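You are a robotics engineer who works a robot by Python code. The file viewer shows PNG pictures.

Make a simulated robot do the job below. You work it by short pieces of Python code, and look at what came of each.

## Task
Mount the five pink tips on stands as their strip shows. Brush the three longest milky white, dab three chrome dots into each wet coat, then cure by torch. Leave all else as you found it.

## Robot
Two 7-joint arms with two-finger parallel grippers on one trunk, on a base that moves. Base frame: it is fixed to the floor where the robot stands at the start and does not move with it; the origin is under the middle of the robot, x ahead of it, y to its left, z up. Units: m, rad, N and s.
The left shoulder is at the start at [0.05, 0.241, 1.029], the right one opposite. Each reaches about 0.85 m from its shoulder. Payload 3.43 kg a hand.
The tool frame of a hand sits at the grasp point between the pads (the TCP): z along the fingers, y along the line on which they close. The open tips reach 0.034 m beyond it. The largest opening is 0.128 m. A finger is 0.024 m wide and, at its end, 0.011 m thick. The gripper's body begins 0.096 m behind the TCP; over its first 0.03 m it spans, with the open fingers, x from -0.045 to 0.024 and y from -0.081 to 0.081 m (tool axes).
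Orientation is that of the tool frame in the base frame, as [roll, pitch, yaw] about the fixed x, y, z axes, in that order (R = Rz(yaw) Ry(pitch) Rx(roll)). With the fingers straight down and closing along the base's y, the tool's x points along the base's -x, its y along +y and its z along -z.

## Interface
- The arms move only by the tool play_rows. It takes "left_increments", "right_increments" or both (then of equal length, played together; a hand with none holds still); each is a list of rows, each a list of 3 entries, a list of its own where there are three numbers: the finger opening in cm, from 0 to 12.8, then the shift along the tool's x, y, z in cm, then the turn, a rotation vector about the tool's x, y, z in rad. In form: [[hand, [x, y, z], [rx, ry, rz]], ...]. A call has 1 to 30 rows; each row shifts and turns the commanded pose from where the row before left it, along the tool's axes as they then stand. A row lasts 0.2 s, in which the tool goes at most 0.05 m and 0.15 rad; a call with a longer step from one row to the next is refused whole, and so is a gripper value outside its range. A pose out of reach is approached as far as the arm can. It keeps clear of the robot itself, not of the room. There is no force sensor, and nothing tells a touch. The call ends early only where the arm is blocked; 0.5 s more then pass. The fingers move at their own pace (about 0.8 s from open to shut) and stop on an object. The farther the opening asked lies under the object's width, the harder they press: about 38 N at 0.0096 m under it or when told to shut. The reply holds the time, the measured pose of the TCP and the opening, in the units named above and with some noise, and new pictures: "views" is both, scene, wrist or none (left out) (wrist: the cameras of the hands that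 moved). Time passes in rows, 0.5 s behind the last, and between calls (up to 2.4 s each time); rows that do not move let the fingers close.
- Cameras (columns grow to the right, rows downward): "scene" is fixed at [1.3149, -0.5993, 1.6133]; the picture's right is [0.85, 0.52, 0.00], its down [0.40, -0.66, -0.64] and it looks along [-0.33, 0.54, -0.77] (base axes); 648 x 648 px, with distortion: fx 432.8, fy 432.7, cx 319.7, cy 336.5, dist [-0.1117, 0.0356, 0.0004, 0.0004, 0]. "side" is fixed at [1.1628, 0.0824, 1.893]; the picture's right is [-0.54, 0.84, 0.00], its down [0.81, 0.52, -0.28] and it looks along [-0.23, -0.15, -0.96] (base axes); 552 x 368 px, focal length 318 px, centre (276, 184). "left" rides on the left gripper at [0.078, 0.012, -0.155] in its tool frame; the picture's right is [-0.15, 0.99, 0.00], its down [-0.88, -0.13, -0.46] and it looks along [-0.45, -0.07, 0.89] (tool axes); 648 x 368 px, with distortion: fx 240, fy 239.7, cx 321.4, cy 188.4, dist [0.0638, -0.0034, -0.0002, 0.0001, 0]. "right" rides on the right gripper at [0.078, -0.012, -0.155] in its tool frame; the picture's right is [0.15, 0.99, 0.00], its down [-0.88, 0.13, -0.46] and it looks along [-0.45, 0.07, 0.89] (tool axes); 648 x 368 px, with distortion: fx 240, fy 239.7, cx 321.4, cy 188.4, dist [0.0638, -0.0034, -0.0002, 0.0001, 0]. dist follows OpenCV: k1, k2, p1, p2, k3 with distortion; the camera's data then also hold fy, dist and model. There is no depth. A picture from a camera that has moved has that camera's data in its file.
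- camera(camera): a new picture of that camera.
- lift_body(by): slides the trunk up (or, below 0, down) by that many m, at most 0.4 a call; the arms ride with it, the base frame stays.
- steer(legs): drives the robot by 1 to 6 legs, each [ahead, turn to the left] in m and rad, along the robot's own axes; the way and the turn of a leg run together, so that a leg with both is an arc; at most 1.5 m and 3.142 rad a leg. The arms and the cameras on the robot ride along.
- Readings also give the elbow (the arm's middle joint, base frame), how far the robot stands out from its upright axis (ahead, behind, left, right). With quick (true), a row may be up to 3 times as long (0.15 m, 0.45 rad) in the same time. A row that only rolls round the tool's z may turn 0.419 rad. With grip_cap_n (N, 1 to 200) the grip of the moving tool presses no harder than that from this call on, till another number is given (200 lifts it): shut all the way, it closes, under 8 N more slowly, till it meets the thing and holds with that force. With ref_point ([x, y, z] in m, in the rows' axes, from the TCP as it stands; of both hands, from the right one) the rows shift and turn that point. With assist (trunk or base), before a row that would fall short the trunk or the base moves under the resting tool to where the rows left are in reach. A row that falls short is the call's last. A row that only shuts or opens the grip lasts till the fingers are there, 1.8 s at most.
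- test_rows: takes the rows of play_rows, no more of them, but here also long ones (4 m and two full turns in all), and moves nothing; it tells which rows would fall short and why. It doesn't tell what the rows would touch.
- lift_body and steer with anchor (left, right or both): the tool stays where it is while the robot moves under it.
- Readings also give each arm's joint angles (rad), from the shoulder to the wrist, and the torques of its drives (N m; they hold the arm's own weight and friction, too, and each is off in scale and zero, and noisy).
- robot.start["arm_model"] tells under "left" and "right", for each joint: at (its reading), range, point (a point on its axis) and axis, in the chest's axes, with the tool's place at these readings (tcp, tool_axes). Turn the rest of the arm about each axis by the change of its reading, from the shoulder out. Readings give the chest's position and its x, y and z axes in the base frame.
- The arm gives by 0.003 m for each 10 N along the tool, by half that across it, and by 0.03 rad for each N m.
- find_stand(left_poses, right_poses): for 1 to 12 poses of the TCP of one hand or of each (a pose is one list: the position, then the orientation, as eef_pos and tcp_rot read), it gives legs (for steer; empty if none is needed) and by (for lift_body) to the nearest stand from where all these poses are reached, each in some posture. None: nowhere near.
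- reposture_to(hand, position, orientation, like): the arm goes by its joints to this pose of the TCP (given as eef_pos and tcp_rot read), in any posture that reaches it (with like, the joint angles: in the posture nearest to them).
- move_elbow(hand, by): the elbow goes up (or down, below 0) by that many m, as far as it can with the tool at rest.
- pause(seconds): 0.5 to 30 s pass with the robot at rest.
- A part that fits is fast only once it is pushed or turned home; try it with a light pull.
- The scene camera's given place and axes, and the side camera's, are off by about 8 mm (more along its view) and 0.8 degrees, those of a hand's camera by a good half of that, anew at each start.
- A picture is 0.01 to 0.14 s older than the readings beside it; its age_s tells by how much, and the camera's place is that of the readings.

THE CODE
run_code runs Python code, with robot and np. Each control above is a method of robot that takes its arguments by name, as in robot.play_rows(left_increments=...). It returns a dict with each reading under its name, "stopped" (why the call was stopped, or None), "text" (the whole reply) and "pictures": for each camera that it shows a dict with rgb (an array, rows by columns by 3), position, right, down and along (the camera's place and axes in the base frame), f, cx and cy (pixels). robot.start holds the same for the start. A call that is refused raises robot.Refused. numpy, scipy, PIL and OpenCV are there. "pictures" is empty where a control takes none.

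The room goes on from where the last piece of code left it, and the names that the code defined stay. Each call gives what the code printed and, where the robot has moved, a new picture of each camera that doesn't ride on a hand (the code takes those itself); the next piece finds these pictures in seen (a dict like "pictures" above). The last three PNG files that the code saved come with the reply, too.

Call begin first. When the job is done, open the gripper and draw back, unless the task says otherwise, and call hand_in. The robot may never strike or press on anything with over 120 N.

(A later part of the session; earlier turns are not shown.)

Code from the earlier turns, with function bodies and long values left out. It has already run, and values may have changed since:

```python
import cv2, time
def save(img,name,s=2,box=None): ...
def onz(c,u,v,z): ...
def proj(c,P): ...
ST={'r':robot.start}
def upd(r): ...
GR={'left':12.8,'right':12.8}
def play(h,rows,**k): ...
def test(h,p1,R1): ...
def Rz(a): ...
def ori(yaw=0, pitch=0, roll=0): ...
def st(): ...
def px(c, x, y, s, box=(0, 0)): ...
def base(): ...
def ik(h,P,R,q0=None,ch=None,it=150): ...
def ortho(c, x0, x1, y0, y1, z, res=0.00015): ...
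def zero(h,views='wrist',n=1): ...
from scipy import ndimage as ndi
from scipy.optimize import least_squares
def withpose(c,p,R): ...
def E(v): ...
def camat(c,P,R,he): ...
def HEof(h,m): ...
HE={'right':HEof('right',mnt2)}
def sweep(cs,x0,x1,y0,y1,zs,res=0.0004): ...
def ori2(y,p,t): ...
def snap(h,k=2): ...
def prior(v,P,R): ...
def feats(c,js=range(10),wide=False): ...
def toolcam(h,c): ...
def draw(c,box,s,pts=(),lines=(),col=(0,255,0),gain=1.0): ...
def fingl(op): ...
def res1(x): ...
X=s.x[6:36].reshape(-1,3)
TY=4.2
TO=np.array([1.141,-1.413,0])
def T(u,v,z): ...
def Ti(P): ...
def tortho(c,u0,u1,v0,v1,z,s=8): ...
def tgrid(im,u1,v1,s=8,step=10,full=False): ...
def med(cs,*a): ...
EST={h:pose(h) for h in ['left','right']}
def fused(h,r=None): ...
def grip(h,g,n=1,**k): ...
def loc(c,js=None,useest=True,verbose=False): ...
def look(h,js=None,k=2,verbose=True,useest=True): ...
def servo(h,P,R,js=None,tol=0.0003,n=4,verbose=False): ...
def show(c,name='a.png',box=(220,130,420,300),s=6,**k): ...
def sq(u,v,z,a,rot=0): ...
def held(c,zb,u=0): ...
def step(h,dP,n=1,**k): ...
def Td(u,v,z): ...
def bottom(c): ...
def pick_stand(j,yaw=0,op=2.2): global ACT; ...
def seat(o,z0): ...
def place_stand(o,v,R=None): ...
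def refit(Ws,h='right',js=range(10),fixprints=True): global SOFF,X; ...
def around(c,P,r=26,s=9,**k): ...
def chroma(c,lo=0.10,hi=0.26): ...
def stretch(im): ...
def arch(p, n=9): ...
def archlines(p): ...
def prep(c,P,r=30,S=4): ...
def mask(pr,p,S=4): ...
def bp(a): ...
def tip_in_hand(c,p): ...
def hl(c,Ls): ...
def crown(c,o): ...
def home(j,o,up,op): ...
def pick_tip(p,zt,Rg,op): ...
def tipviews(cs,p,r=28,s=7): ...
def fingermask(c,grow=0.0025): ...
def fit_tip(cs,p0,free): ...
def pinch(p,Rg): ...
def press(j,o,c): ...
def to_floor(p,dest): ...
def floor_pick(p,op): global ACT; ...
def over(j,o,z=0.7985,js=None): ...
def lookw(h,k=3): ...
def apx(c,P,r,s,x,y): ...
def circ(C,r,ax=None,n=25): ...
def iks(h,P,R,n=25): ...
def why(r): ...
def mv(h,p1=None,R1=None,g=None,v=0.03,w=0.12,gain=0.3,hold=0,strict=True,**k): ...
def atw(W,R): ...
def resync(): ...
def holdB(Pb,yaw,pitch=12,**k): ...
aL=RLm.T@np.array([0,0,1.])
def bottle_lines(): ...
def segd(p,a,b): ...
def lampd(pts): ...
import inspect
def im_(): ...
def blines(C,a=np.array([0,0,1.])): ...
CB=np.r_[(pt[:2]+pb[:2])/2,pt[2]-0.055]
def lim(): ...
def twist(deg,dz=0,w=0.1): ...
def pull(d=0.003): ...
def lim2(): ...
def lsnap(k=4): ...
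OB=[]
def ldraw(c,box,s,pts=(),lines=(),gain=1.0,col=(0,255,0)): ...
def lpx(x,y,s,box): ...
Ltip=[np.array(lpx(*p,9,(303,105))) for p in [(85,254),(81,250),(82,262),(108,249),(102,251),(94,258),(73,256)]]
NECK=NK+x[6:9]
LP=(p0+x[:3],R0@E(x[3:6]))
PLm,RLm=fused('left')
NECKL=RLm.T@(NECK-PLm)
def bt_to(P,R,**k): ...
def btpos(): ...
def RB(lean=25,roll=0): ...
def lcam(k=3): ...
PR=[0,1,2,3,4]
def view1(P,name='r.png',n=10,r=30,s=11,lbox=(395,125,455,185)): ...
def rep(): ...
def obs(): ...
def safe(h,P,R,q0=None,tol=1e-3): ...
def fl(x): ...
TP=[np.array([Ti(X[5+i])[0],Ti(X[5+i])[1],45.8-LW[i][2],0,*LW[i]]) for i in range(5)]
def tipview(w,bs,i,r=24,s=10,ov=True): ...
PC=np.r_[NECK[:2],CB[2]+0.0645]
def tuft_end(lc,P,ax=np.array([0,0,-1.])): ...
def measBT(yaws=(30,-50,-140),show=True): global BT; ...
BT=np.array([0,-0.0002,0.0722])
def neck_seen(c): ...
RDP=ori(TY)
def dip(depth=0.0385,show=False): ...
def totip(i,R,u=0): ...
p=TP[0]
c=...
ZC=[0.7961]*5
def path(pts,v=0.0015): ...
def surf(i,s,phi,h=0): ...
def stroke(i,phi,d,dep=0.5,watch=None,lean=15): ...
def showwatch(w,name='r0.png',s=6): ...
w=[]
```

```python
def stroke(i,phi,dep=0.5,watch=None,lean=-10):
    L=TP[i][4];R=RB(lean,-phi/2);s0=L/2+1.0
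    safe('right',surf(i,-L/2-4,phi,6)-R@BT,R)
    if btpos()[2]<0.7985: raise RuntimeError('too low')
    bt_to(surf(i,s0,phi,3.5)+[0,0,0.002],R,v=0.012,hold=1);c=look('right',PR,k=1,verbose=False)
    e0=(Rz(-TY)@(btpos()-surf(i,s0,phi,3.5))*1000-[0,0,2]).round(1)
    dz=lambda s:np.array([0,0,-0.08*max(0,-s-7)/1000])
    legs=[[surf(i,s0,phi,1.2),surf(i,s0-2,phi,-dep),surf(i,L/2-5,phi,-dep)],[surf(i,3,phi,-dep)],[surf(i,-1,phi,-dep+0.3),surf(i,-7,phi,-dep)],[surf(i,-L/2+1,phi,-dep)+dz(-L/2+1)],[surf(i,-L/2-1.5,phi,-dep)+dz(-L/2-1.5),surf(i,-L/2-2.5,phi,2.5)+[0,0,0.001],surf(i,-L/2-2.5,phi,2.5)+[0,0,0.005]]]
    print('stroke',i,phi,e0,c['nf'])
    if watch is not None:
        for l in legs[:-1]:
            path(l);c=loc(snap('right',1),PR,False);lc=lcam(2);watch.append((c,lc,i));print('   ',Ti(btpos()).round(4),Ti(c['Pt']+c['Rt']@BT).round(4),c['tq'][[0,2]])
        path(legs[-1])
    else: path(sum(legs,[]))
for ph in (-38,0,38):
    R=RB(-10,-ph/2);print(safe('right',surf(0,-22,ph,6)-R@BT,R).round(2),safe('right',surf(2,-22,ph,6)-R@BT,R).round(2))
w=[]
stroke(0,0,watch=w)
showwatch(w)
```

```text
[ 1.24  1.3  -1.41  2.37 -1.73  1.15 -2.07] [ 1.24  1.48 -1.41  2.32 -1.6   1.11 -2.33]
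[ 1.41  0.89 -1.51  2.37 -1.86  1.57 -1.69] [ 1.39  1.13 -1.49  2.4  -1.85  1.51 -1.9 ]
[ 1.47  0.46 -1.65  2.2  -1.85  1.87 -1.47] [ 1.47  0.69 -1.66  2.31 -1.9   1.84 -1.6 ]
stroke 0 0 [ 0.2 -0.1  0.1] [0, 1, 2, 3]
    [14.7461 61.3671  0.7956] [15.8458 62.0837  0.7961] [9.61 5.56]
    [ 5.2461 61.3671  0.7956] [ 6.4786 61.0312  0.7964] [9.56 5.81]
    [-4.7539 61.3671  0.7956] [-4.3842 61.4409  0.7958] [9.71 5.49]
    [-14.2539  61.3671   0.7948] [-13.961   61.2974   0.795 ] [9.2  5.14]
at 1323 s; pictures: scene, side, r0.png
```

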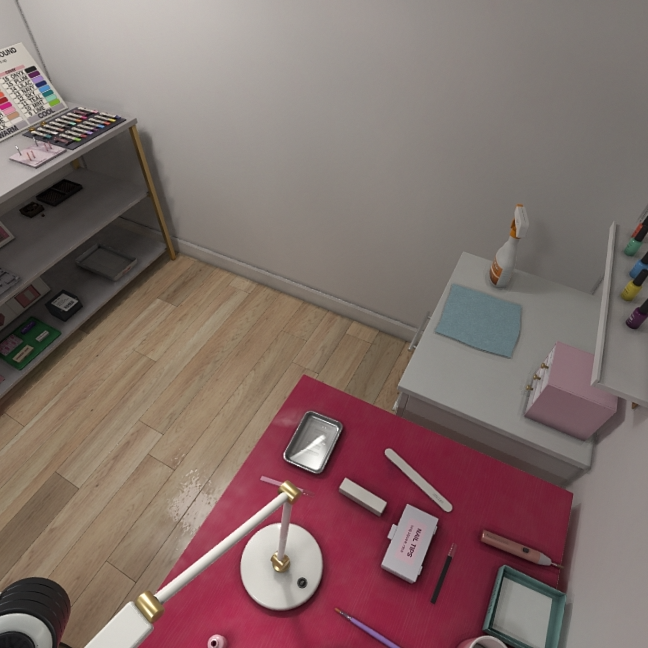

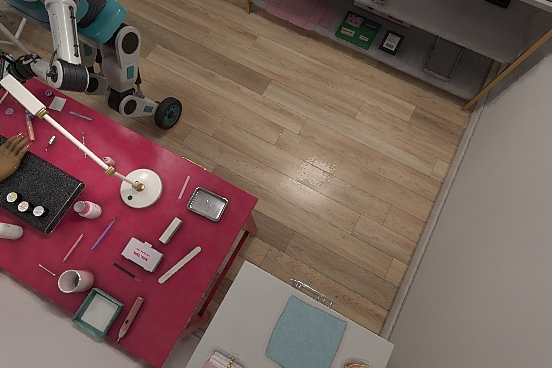

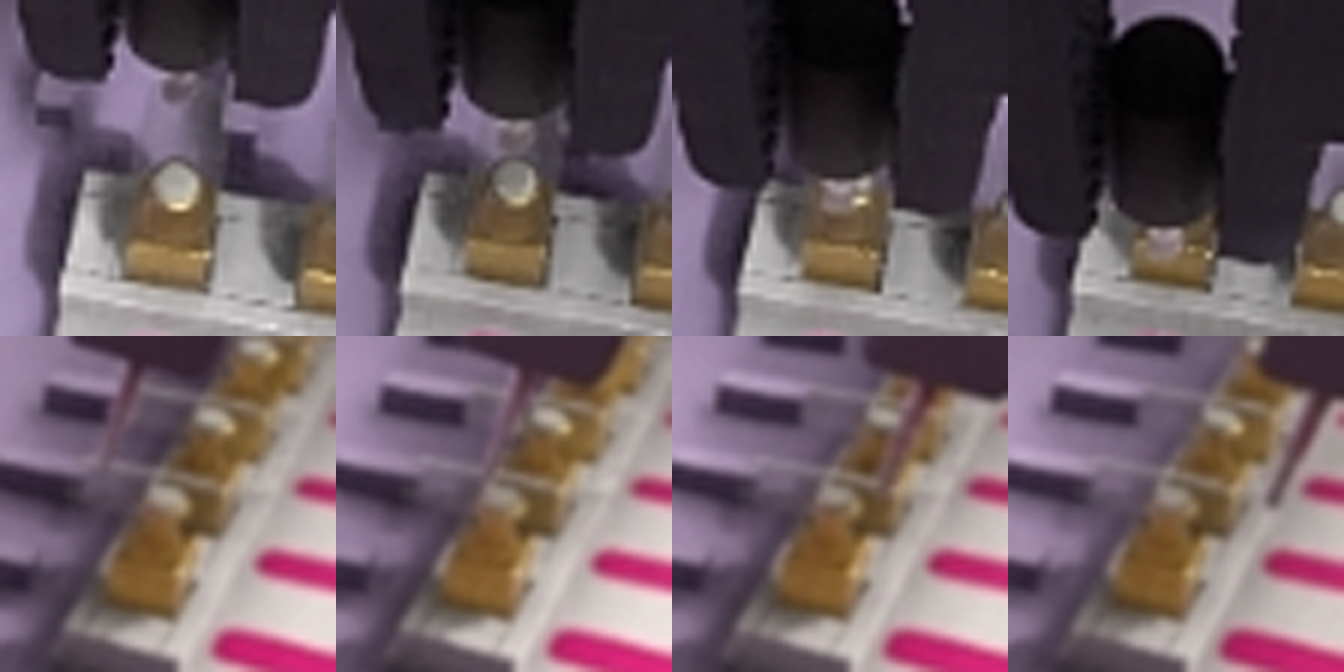

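```python
def sshift(lc,ref,i):
    u,v=proj(lc,T(TP[i][0],TP[i][1],0.7885));s=8
    def up(c,m):
        M=np.array([[1/s,0,u-6-m],[0,1/s,v-6-m]],np.float32)
        im=cv2.warpAffine(c['rgb'],M,(s*(12+2*m),s*(12+2*m)),flags=cv2.INTER_CUBIC|cv2.WARP_INVERSE_MAP).astype(np.float32)
        return (im[...,0]-im[...,2])/(im[...,0]+im[...,2]+10)
    r=cv2.matchTemplate(up(lc,5),up(ref,0),cv2.TM_CCOEFF_NORMED);y,x=np.unravel_index(r.argmax(),r.shape)
    return round(x/s-5,2),round(y/s-5,2)
def probe(i,s,phi=0,z0=1.0,n=7,dz=0.5,lean=-10,thr=0.6):
    R=RB(lean,-phi/2)
    bt_to(surf(i,s,phi,3.5),R,v=0.012,hold=1);c=look('right',PR,k=1,verbose=False)
    bt_to(surf(i,s,phi,z0+0.7),R,v=0.002,hold=1,gain=0);c=look('right',PR,k=1,verbose=False);ref=lcam(2);out=[]
    for k in range(n):
        h=z0-k*dz;path([surf(i,s,phi,h)]);c=loc(snap('right',1),PR,False);sh=sshift(lcam(2),ref,i)
        b=c['Pt']+c['Rt']@BT;hm=(b-surf(i,s,phi))@(surf(i,s,phi,1)-surf(i,s,phi))*1e6
        out.append((round(h,1),round(hm,2),sh,float(c['tq'][0])))
        if np.hypot(*sh)>thr or hm-h>1.3: break
    path([surf(i,s,phi,4)],0.003);print('probe',i,s,phi,[(float(a),float(b),tuple(map(float,c_)),d) for a,b,c_,d in out])
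probe(0,-13);probe(0,0);probe(0,14)
```

```text
probe 0 -13 0 [(1.0, 0.67, (0.0, 0.0), 9.41), (0.5, 0.71, (0.0, -0.12), 9.37), (0.0, 0.68, (0.0, 0.0), 9.2), (-0.5, -0.19, (0.0, 0.0), 9.42), (-1.0, -0.38, (0.0, 0.0), 9.13), (-1.5, -0.7, (0.12, 0.0), 8.68), (-2.0, -0.85, (0.25, 0.12), 8.68)]
probe 0 0 0 [(1.0, 0.27, (0.0, 0.0), 9.38), (0.5, 0.32, (0.0, -0.12), 9.52), (0.0, 0.32, (0.0, 0.0), 9.28), (-0.5, -0.89, (0.0, 0.0), 8.91), (-1.0, -0.88, (0.0, 0.0), 8.87), (-1.5, -0.94, (-0.12, 0.25), 8.78), (-2.0, -1.06, (-0.25, 0.38), 8.18)]
probe 0 14 0 [(1.0, 0.8, (0.0, 0.0), 9.89), (0.5, -0.22, (0.0, 0.0), 9.87), (0.0, -0.16, (0.0, 0.0), 9.6), (-0.5, -0.28, (0.0, 0.0), 9.41), (-1.0, -0.27, (0.0, 0.0), 9.72), (-1.5, -0.57, (0.12, 0.0), 8.79), (-2.0, -1.43, (-0.12, 0.0), 8.39)]
at 1351 s; pictures: scene, side
```

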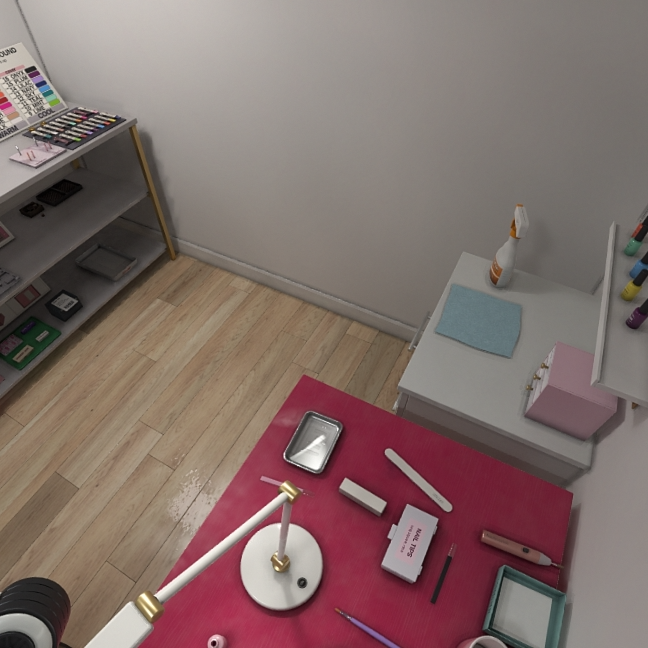

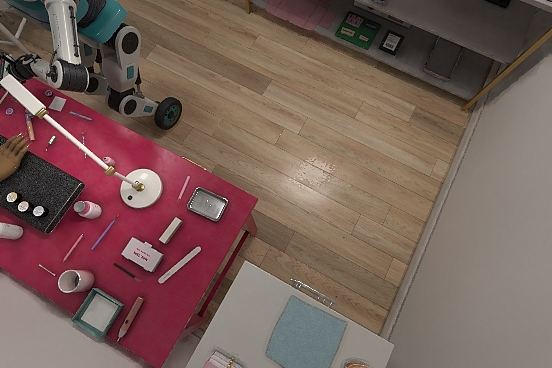

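```python
ZC=[0.7952]*5
dip();totip(0,RB(-10),18)
w=[]
stroke(0,0,dep=0.7,watch=w)
showwatch(w)
print([sshift(x[1],w[0][1],0) for x in w])
```

```text
dip: neck off [0.3 0.5] depth -36.7 t 1358.7
stroke 0 0 [-0.1 -0.   0.1] [0, 1, 2, 3]
    [14.7461 61.3671  0.7945] [18.2386 62.5298  0.7957] [8.46 4.26]
    [ 5.2461 61.3671  0.7945] [15.8131 63.5934  0.7951] [7.9  4.59]
    [-4.7539 61.3671  0.7945] [-3.7183 62.1179  0.7952] [7.82 4.36]
    [-14.2539  61.3671   0.7937] [-13.3824  63.0873   0.7949] [7.06 3.7 ]
[(np.float64(0.0), np.float64(0.0)), (np.float64(5.0), np.float64(2.88)), (np.float64(-1.0), np.float64(-0.62)), (np.float64(0.0), np.float64(2.62))]
at 1375 s; pictures: scene, side, r0.png
```

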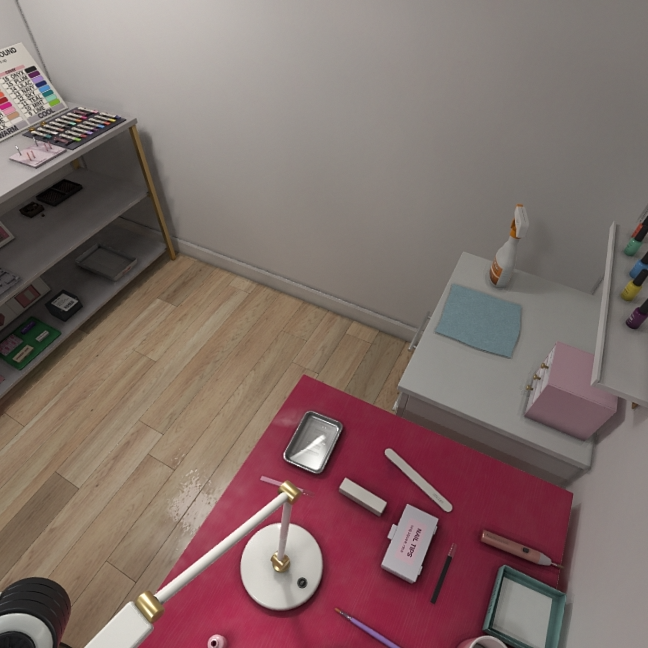

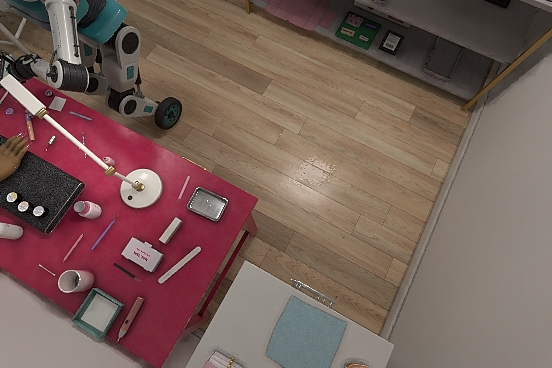

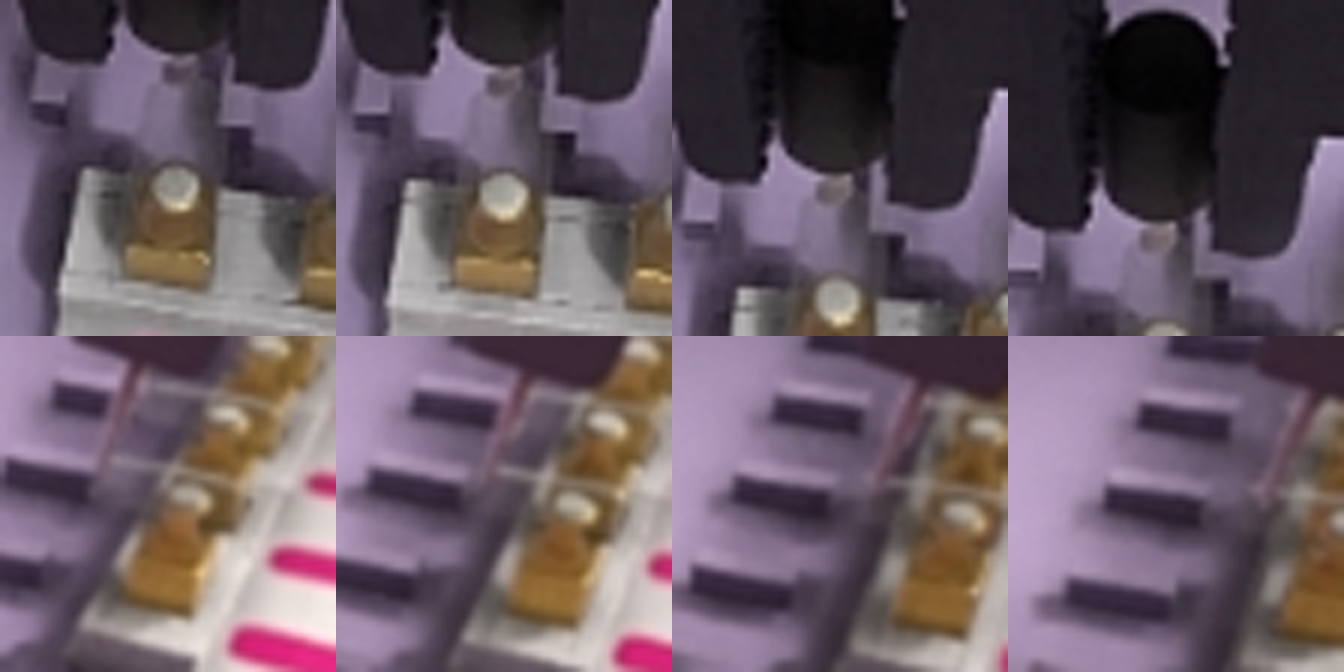

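```python
c=lookw('right');print(Ti(btpos()))
bt_to(T(10,40,0.85),RB(0),v=0.015)
c=lookw('right');save(c['rgb'][::-1,::-1].copy(),'r.png',2.4)
lc=lcam(4);save(ldraw(lc,(330,90,540,260),6),'l.png',1)
```

```text
[-17.804   61.7735   0.8023]
at 1378 s; pictures: scene, side, r.png, l.png
```

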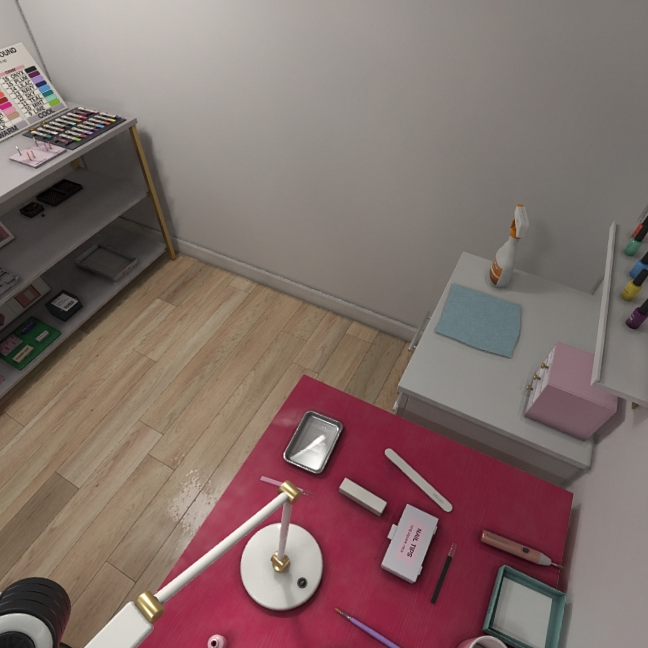

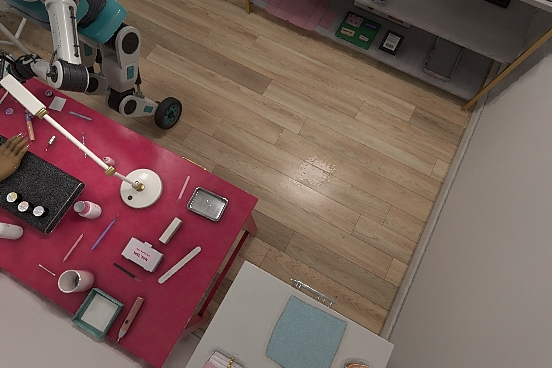

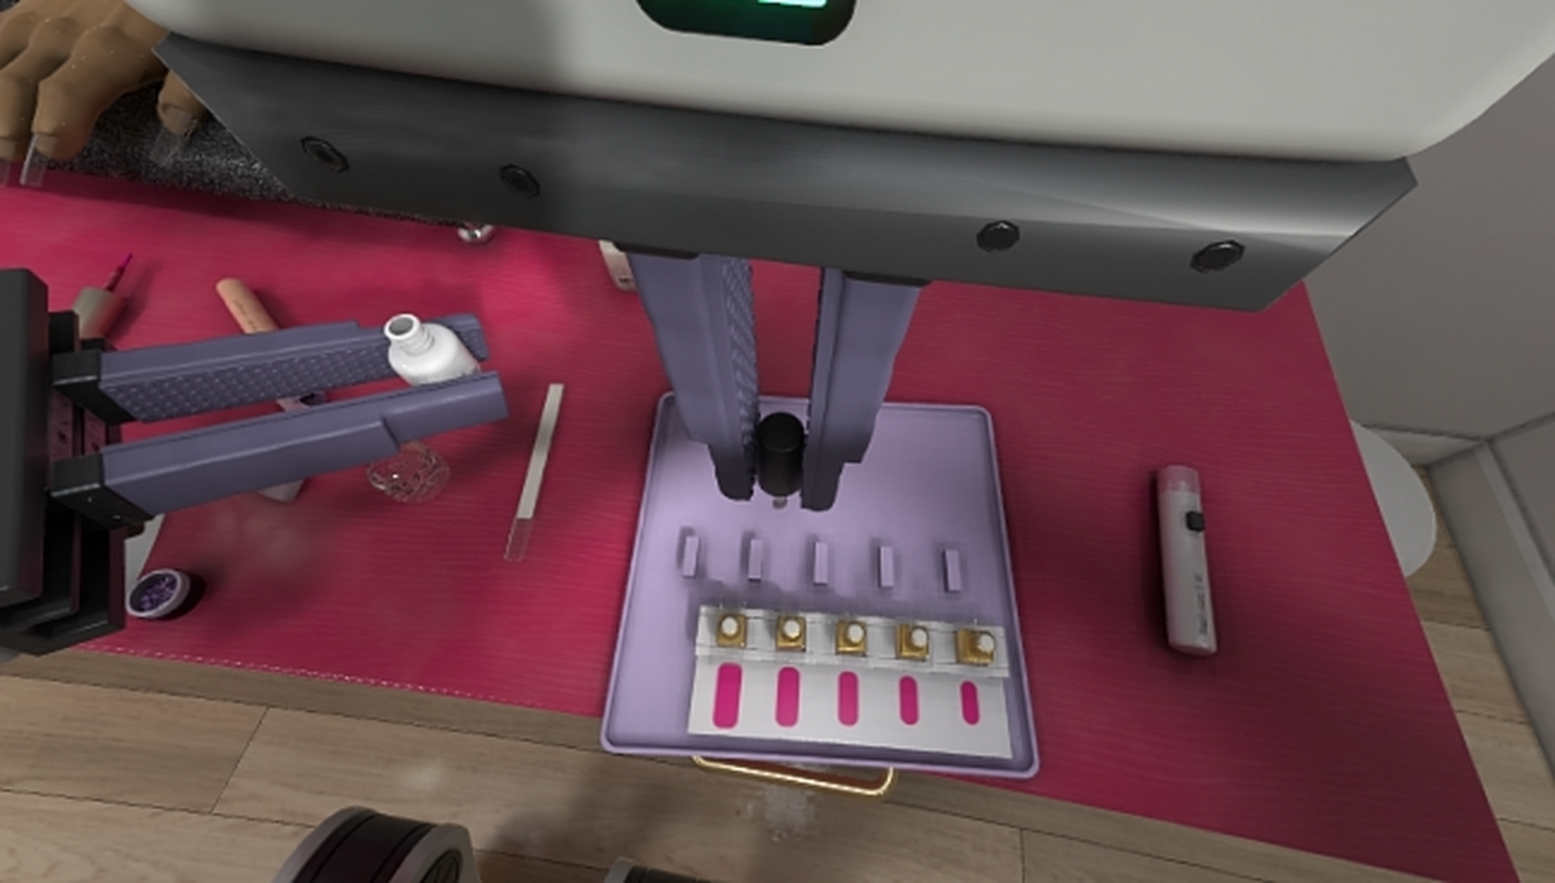

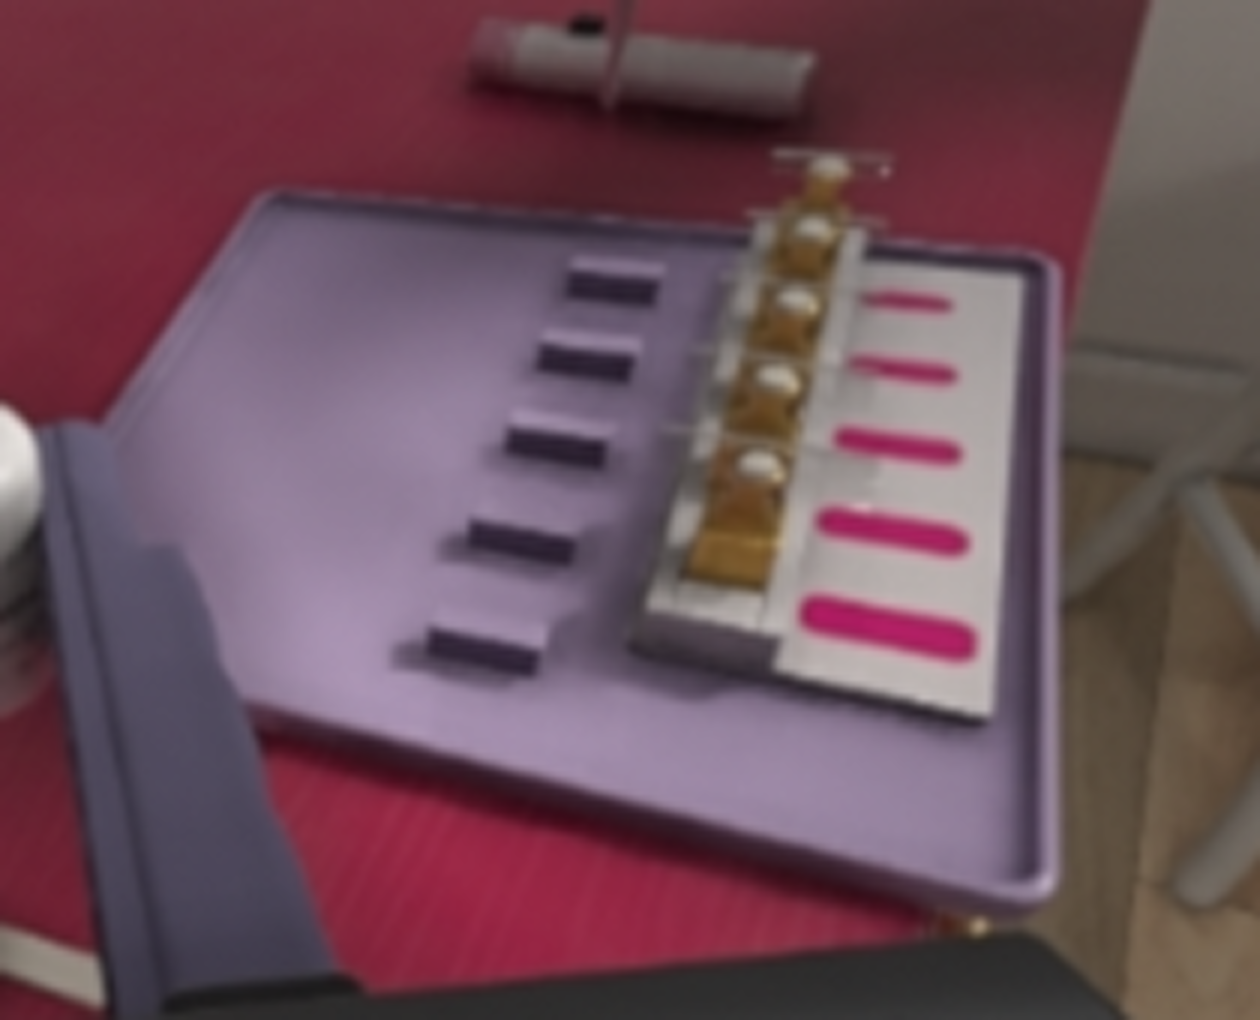

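```python
TO0=TO.copy();TY0=TY;XS=np.array([Ti(x) for x in X]);print(XS)   # strip's features in its own frame
def setframe(obs,js=range(5)):
    global TO,TY,X
    a=XS[list(js),:2]/1000;b=np.array(obs)[:,:2];am,bm=a.mean(0),b.mean(0);A_=a-am;B_=b-bm
    th=np.arctan2((A_[:,0]*B_[:,1]-A_[:,1]*B_[:,0]).sum(),(A_*B_).sum());TY=float(np.degrees(th))
    TO=np.r_[bm-Rz(TY)[:2,:2]@am,0];X=np.array([T(*x) for x in XS])
    print('frame shift (u,v) mm',(Rz(-TY0)@(TO-TO0)*1000).round(1),'turn',round(TY-TY0,2),'res',(np.linalg.norm(X[list(js),:2]-b,axis=1)*1000).round(1))
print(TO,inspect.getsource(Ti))
setframe([onz(c,*px(c,x,y,2.4),0.7596) for x,y in [(727,695),(788,697),(848,698),(908,700),(969,703)]])
fs=feats(c,PR);setframe([onz(c,*uv,XS[j,2]) for j,uv,a in fs],[j for j,uv,a in fs])
for p in [(606,745),(1035,775),(692,732),(1010,755),(690,655)]: print(Ti(onz(c,*px(c,*p,2.4),0.7593)).round(1))
for p in [(200,670),(590,716),(1100,790)]: print('edge',Ti(onz(c,*px(c,*p,2.4),0.75)).round(1))
st()
RLh=ori(-50,60,180);print(RLh.round(2),RLm.round(2))
```

```text
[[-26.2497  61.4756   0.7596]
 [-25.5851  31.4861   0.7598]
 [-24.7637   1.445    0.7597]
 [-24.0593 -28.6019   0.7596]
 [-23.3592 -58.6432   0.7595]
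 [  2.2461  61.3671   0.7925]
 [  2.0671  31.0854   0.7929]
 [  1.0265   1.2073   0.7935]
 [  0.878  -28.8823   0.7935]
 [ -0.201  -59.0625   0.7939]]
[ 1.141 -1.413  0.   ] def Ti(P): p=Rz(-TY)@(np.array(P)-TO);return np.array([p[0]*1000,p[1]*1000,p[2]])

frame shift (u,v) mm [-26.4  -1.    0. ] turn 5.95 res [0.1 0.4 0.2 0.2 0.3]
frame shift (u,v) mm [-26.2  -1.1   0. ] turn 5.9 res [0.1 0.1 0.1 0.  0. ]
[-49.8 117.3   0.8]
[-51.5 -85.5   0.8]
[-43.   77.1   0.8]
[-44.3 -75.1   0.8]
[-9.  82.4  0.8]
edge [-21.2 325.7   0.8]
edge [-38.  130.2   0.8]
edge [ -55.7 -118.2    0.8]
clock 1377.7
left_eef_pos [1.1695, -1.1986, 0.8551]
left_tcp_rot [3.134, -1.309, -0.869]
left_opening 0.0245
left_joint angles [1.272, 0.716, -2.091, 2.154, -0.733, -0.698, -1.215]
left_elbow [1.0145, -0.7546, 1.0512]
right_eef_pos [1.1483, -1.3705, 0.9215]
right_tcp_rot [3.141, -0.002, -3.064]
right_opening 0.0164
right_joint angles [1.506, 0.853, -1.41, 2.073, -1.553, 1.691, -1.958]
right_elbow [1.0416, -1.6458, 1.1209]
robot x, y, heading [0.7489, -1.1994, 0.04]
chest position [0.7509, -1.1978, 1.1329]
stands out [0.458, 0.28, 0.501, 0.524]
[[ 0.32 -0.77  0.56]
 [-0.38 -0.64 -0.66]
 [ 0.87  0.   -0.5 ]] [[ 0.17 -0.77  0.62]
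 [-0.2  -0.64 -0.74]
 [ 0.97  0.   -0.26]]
at 1378 s; pictures: none, as the robot has not moved
```

```python
def axrot(a,deg): a=np.array(a,float);return E(a/np.linalg.norm(a)*np.radians(deg))
fw=Rz(-50)@[1,0,0]
RLh=axrot(fw,-6)@ori(-50,60,180);print((RLh@[0,-1,0]).round(2),'bottle axis',(RLh@aL).round(2))
FP=np.array([-0.011,-0.0225,0.033])
LHOME=fused('left');print(LHOME[0])
def fp_to(P,R=None,**k):
    R=RLh if R is None else R;return mv('left',np.array(P)-R@FP,R,**k)
def fppos(): P,R=fused('left');return P+R@FP
for v in (55,0):
    P=T(-31,v,0.7596)-RLh@FP;q,e,pts=ik('left',P,RLh);print(v,P.round(3),q.round(2),e,pts[3].round(2),pts[5].round(2))
EST['left']=fused('left')
t=test('left',T(-31,55,0.7596)-RLh@FP,RLh);print(t['text'][:600])
t=test('left',T(-31,0,0.7596)-RLh@FP,RLh);print(t['text'][:600])
```

```text
[ 0.76  0.64 -0.1 ] bottle axis [ 0.24 -0.13  0.96]
[ 1.1689 -1.1985  0.855 ]
55 [ 1.045 -1.362  0.788] [ 1.09  0.06 -2.08  2.02 -0.2  -1.13 -1.45] 1.753987190976227e-05 [ 1.06 -0.94  0.98] [ 0.92 -1.2   0.91]
0 [ 1.055 -1.416  0.788] [ 1.08 -0.09 -2.03  1.84 -0.12 -1.1  -1.46] 8.040634454303354e-07 [ 1.06 -0.99  0.98] [ 0.93 -1.25  0.91]
left hand would fall short: row 6 (row 6: the arm would meet the robot's body; short by 0.005 m and 0.0 rad; the last pose is in reach with the trunk moved by 0.05 m; with assist the robot looks for a place from which the rows are in reach)
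every row is in reach
at 1378 s; pictures: scene, side
```

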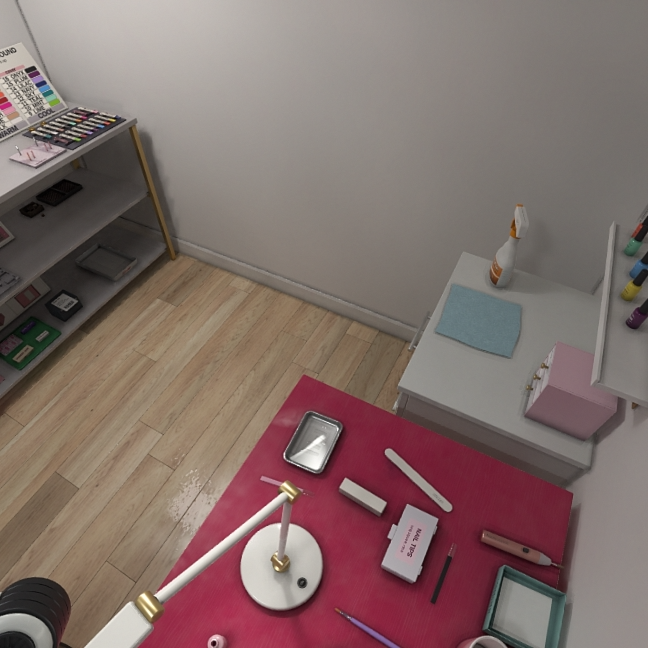

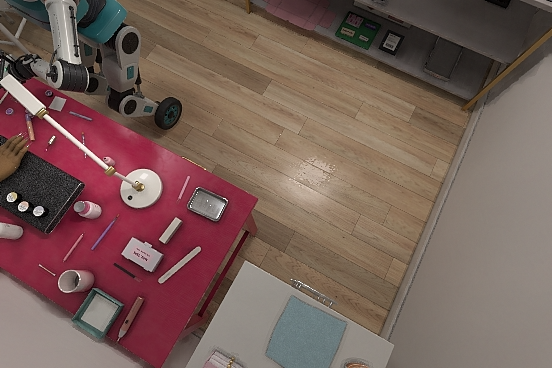

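```python
r=upd(robot.steer(legs=[[-0.05,0]]));print(base(),r.get('stopped'));resync()
def updL():
    global LP,NECK,BAX
    P,R=fused('left');P=0.6*P+0.4*EST['left'][0] if np.linalg.norm(P-EST['left'][0])<0.002 else P
    LP=(P+R@HE['left'][0],R@HE['left'][1]);NECK=P+R@NECKL;BAX=R@aL
updL()
bt_to(T(60,20,0.85),RB(10),v=0.02,gain=1)
print(test('left',T(-31,55,0.7596)-RLh@FP,RLh)['text'][:300])
fp_to(T(-31,70,0.83),v=0.02,w=0.06,gain=1)
fp_to(T(-31,55,0.778),v=0.01,hold=1)
updL();c=lookw('right');lc=lcam(3)
save(around(c,T(-25,45,0.77),70,6,pts=[fppos(),NECK,*X]),'r.png',1);save(ldraw(lc,(220,60,480,260),4,pts=[fppos(),NECK,*X]),'l.png',1)
```

```text
(array([ 0.6991, -1.1989,  0.    ]), np.float64(2.635605857601787)) None
every row is in reach
at 1386 s; pictures: scene, side, r.png, l.png
```

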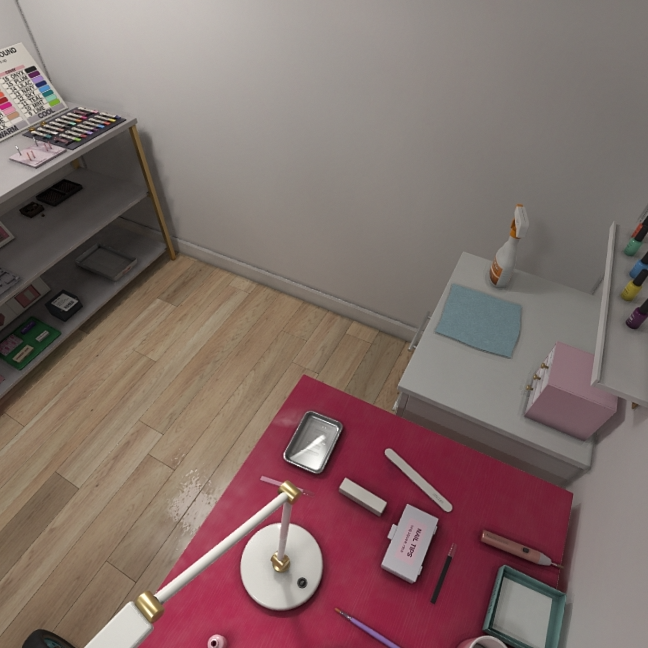

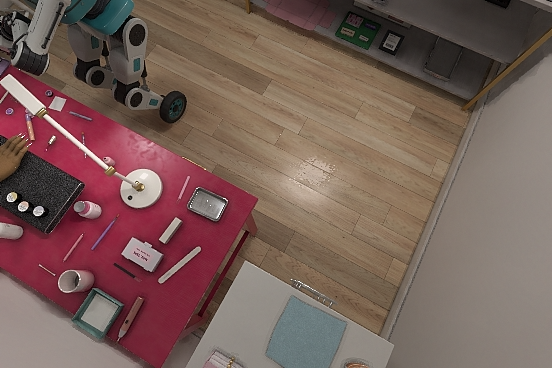

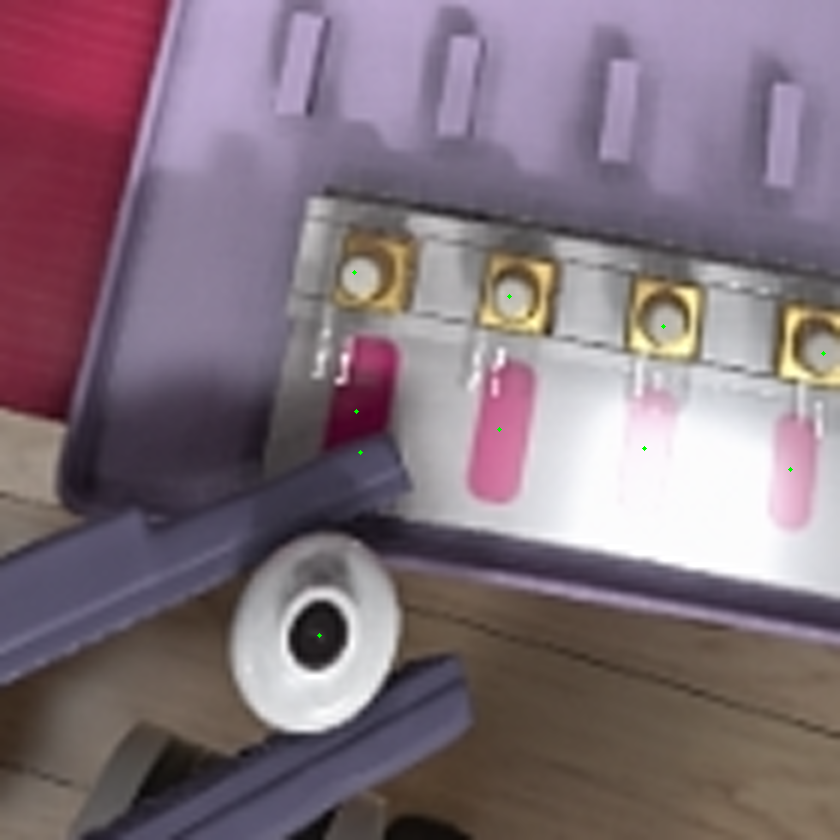

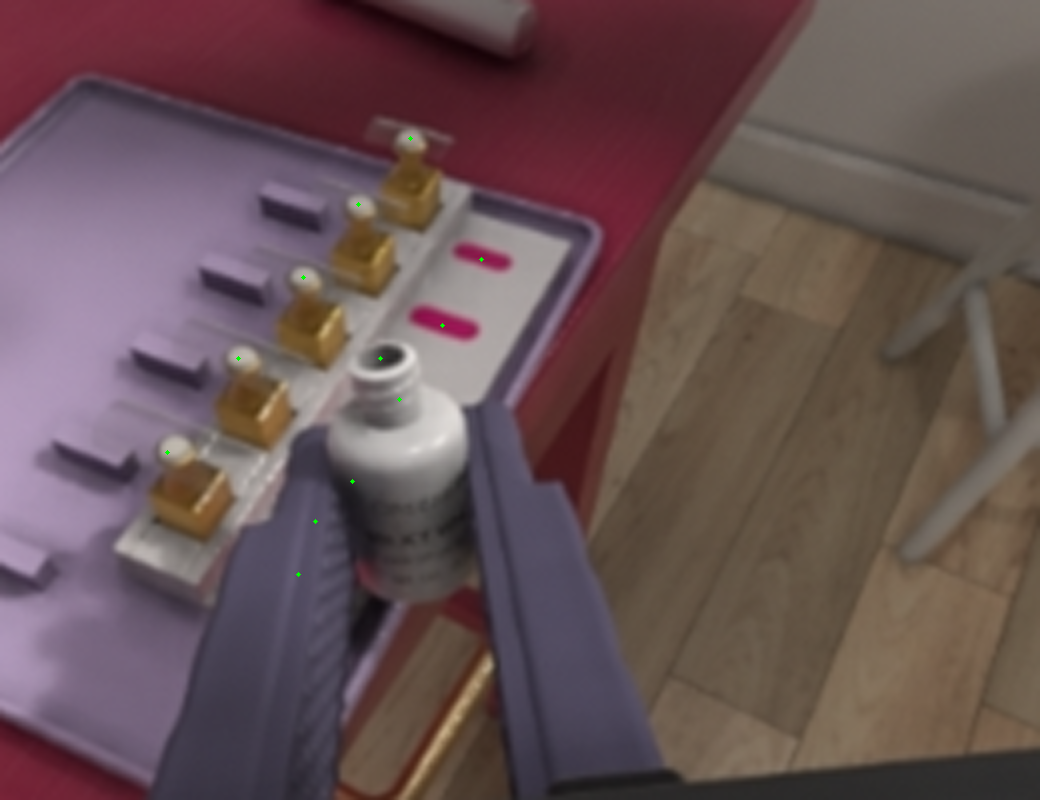

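```python
fp_to(T(-29,55,0.765),v=0.004,hold=1)
for i in range(8):
    step('left',[0,0,-0.001]);r=zero('left','none',1);P,R=EST['left']
    print(round((P+R@FP)[2],4),Ti(fppos()).round(4),r['left_joint torques'])
updL();c=lookw('right');lc=lcam(3)
save(np.hstack([around(c,T(-25,45,0.77),60,6,pts=[fppos(),NECK,*X]),ldraw(lc,(240,90,420,270),4)]),'r.png',1)
```

```text
0.7642 [-29.2776  55.854    0.7644] [10.65, -2.77, 4.79, 2.18, -0.88, -0.03, 0.14]
0.7632 [-28.1529  55.9121   0.7639] [11.02, -3.47, 4.69, 2.21, -0.92, -0.03, 0.05]
0.7622 [-28.4934  56.0293   0.763 ] [10.48, -2.79, 4.52, 2.41, -0.89, -0.03, 0.11]
0.7612 [-29.2939  55.5508   0.7616] [10.3, -2.72, 4.82, 2.29, -0.91, 0.01, 0.16]
0.7602 [-29.0296  54.8047   0.7602] [9.98, -3.23, 4.43, 2.44, -0.9, -0.03, 0.19]
0.7592 [-28.3422  55.4549   0.7605] [10.6, -2.39, 4.51, 2.0, -0.92, 0.0, 0.21]
0.7582 [-28.786   55.7122   0.7592] [9.3, -2.46, 3.3, 1.8, -0.39, 0.15, 0.23]
0.7572 [-28.7653  55.6895   0.7593] [8.62, -1.95, 2.82, 1.94, 0.0, 0.2, 0.24]
at 1394 s; pictures: scene, side, r.png
```

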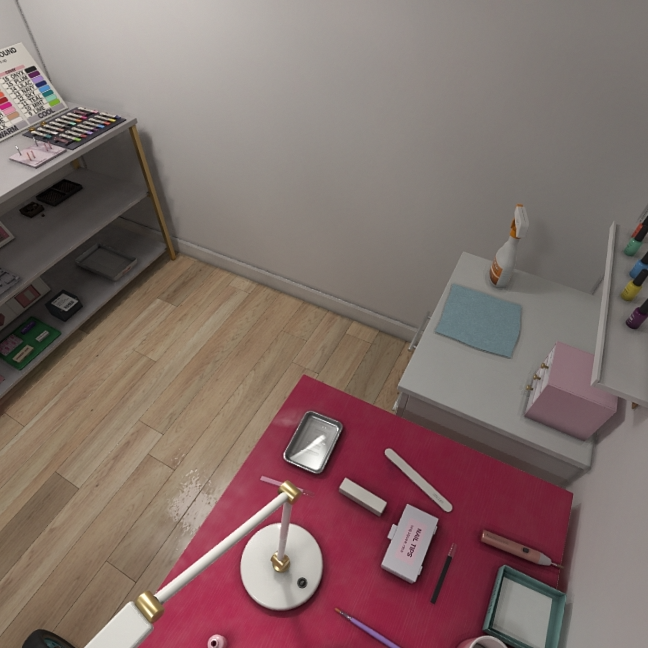

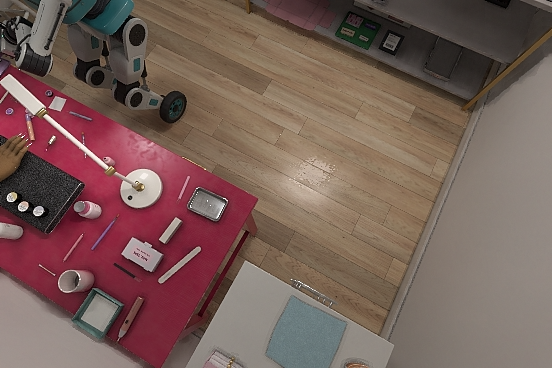

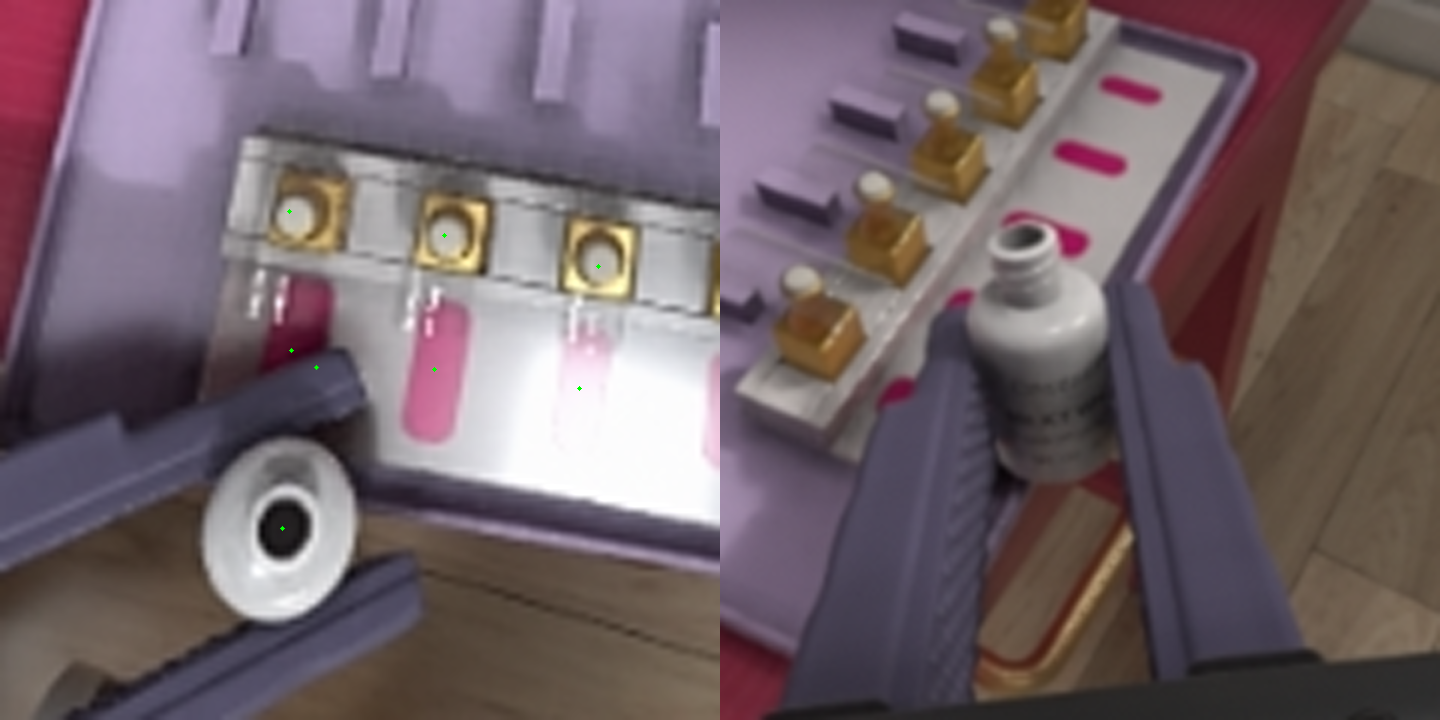

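```python
def T0(u,v,z): return TO0+Rz(TY0)@np.array([u/1000,v/1000,0])+np.array([0,0,z])
D=T0(-29,55.7,0)-T(-29,55.7,0);print(D*1000)
def track(c,js=(1,2,3,4,5,6,7,8,9),guess=None):
    global TO,X
    if guess is not None: TO=TO+guess;X=np.array([T(*x) for x in XS])
    for it in range(2):
        fs=feats(c,js);setframe([onz(c,*uv,XS[j,2]) for j,uv,a in fs],[j for j,uv,a in fs])
step('left',[0,0,-0.001])
f0=fppos();step('left',D/3,5);zero('left','none',1);print((fppos()-f0)*1000,ST['r']['left_joint torques'])
c=lookw('right');save(c['rgb'][::-1,::-1].copy(),'r.png',4,(180,170,480,368))
track(c,guess=np.r_[(fppos()-f0)[:2]*0.85,0])
```

```text
[31.3584  6.6437  0.    ]
[ 7.8087  1.732  -0.0677] [9.67, 0.19, 2.06, -0.01, 0.26, -0.52, 0.19]
frame shift (u,v) mm [-19.3  -1.    0. ] turn 5.4 res [0.2 0.1 0.5 0.3 0.3 0.4]
frame shift (u,v) mm [-19.5  -1.3   0. ] turn 5.21 res [0.1 0.3 0.4 0.7 0.2]
at 1397 s; pictures: scene, side, r.png
```

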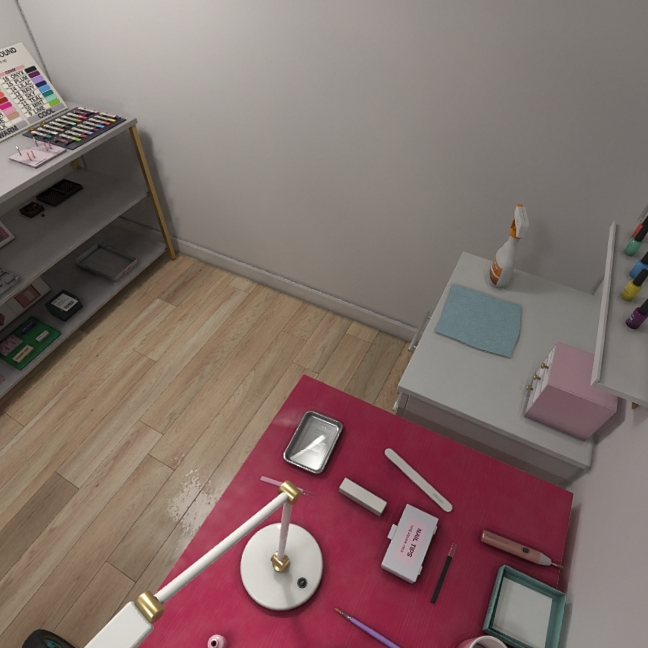

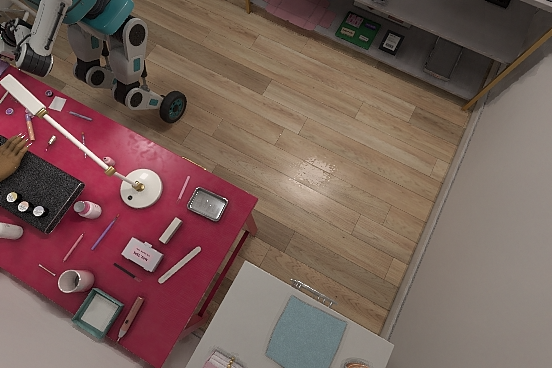

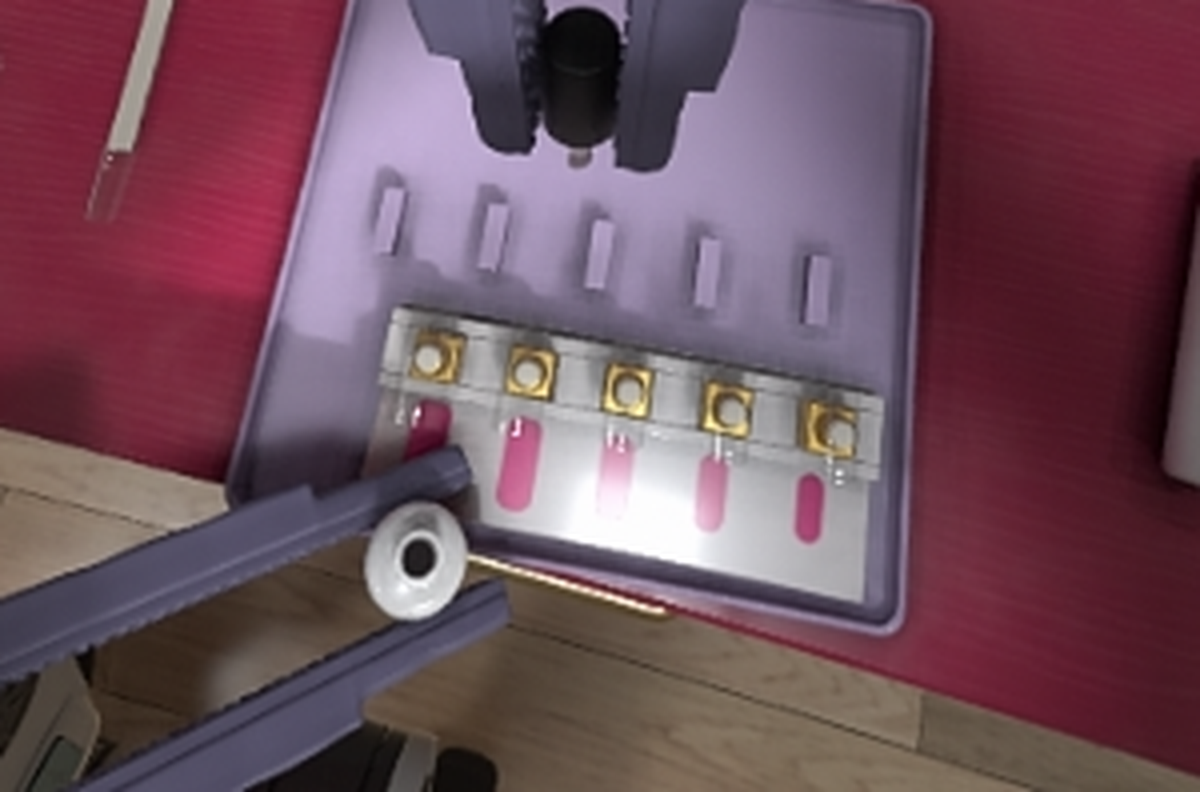

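```python
for k in range(3):
    f0=fppos();p=Ti(f0);D=T0(p[0],p[1],0)-T(p[0],p[1],0)
    if k<2: D=D*min(1,0.010/np.linalg.norm(D))
    else: D=D+Td(1.5,0,0)
    step('left',D,5);zero('left','none',1);print('moved',((fppos()-f0)*1000).round(1),ST['r']['left_joint torques'])
    c=lookw('right');track(c,guess=np.r_[(fppos()-f0)[:2]*0.85,0])
save(c['rgb'][::-1,::-1].copy(),'r.png',4,(180,170,480,368))
```

```text
moved [11.6  1.5  0.6] [9.38, -0.94, 2.24, -0.19, 0.24, -0.36, 0.25]
frame shift (u,v) mm [-9.4 -0.8  0. ] turn 3.84 res [0.2 0.7 0.1 0.3 0.5 0.2]
frame shift (u,v) mm [-9.5 -0.9  0. ] turn 3.99 res [0.1 0.8 0.2 0.4 0.9 0.3 0.3]
moved [ 8.6  3.6 -0.4] [10.04, 0.08, 2.49, -0.06, 0.33, -0.59, 0.2]
frame shift (u,v) mm [-1.6  1.   0. ] turn 2.87 res [0.1 0.2 0.1 0.2 0.5 0.3 0.1]
frame shift (u,v) mm [-1.7  0.9  0. ] turn 3.0 res [0.1 0.4 0.3 0.4 1.  0.3 0.4 0.2]
moved [5.3 0.6 0.1] [10.05, -0.9, 2.13, -0.38, 0.26, -0.48, 0.22]
frame shift (u,v) mm [3.9 0.2 0. ] turn 2.29 res [0.1 0.2 0.1 0.3 0.3 0.2 0.3]
frame shift (u,v) mm [3.8 0.1 0. ] turn 2.27 res [0.1 0.3 0.3 0.3 0.8 0.2 0.3]
at 1403 s; pictures: scene, side, r.png
```

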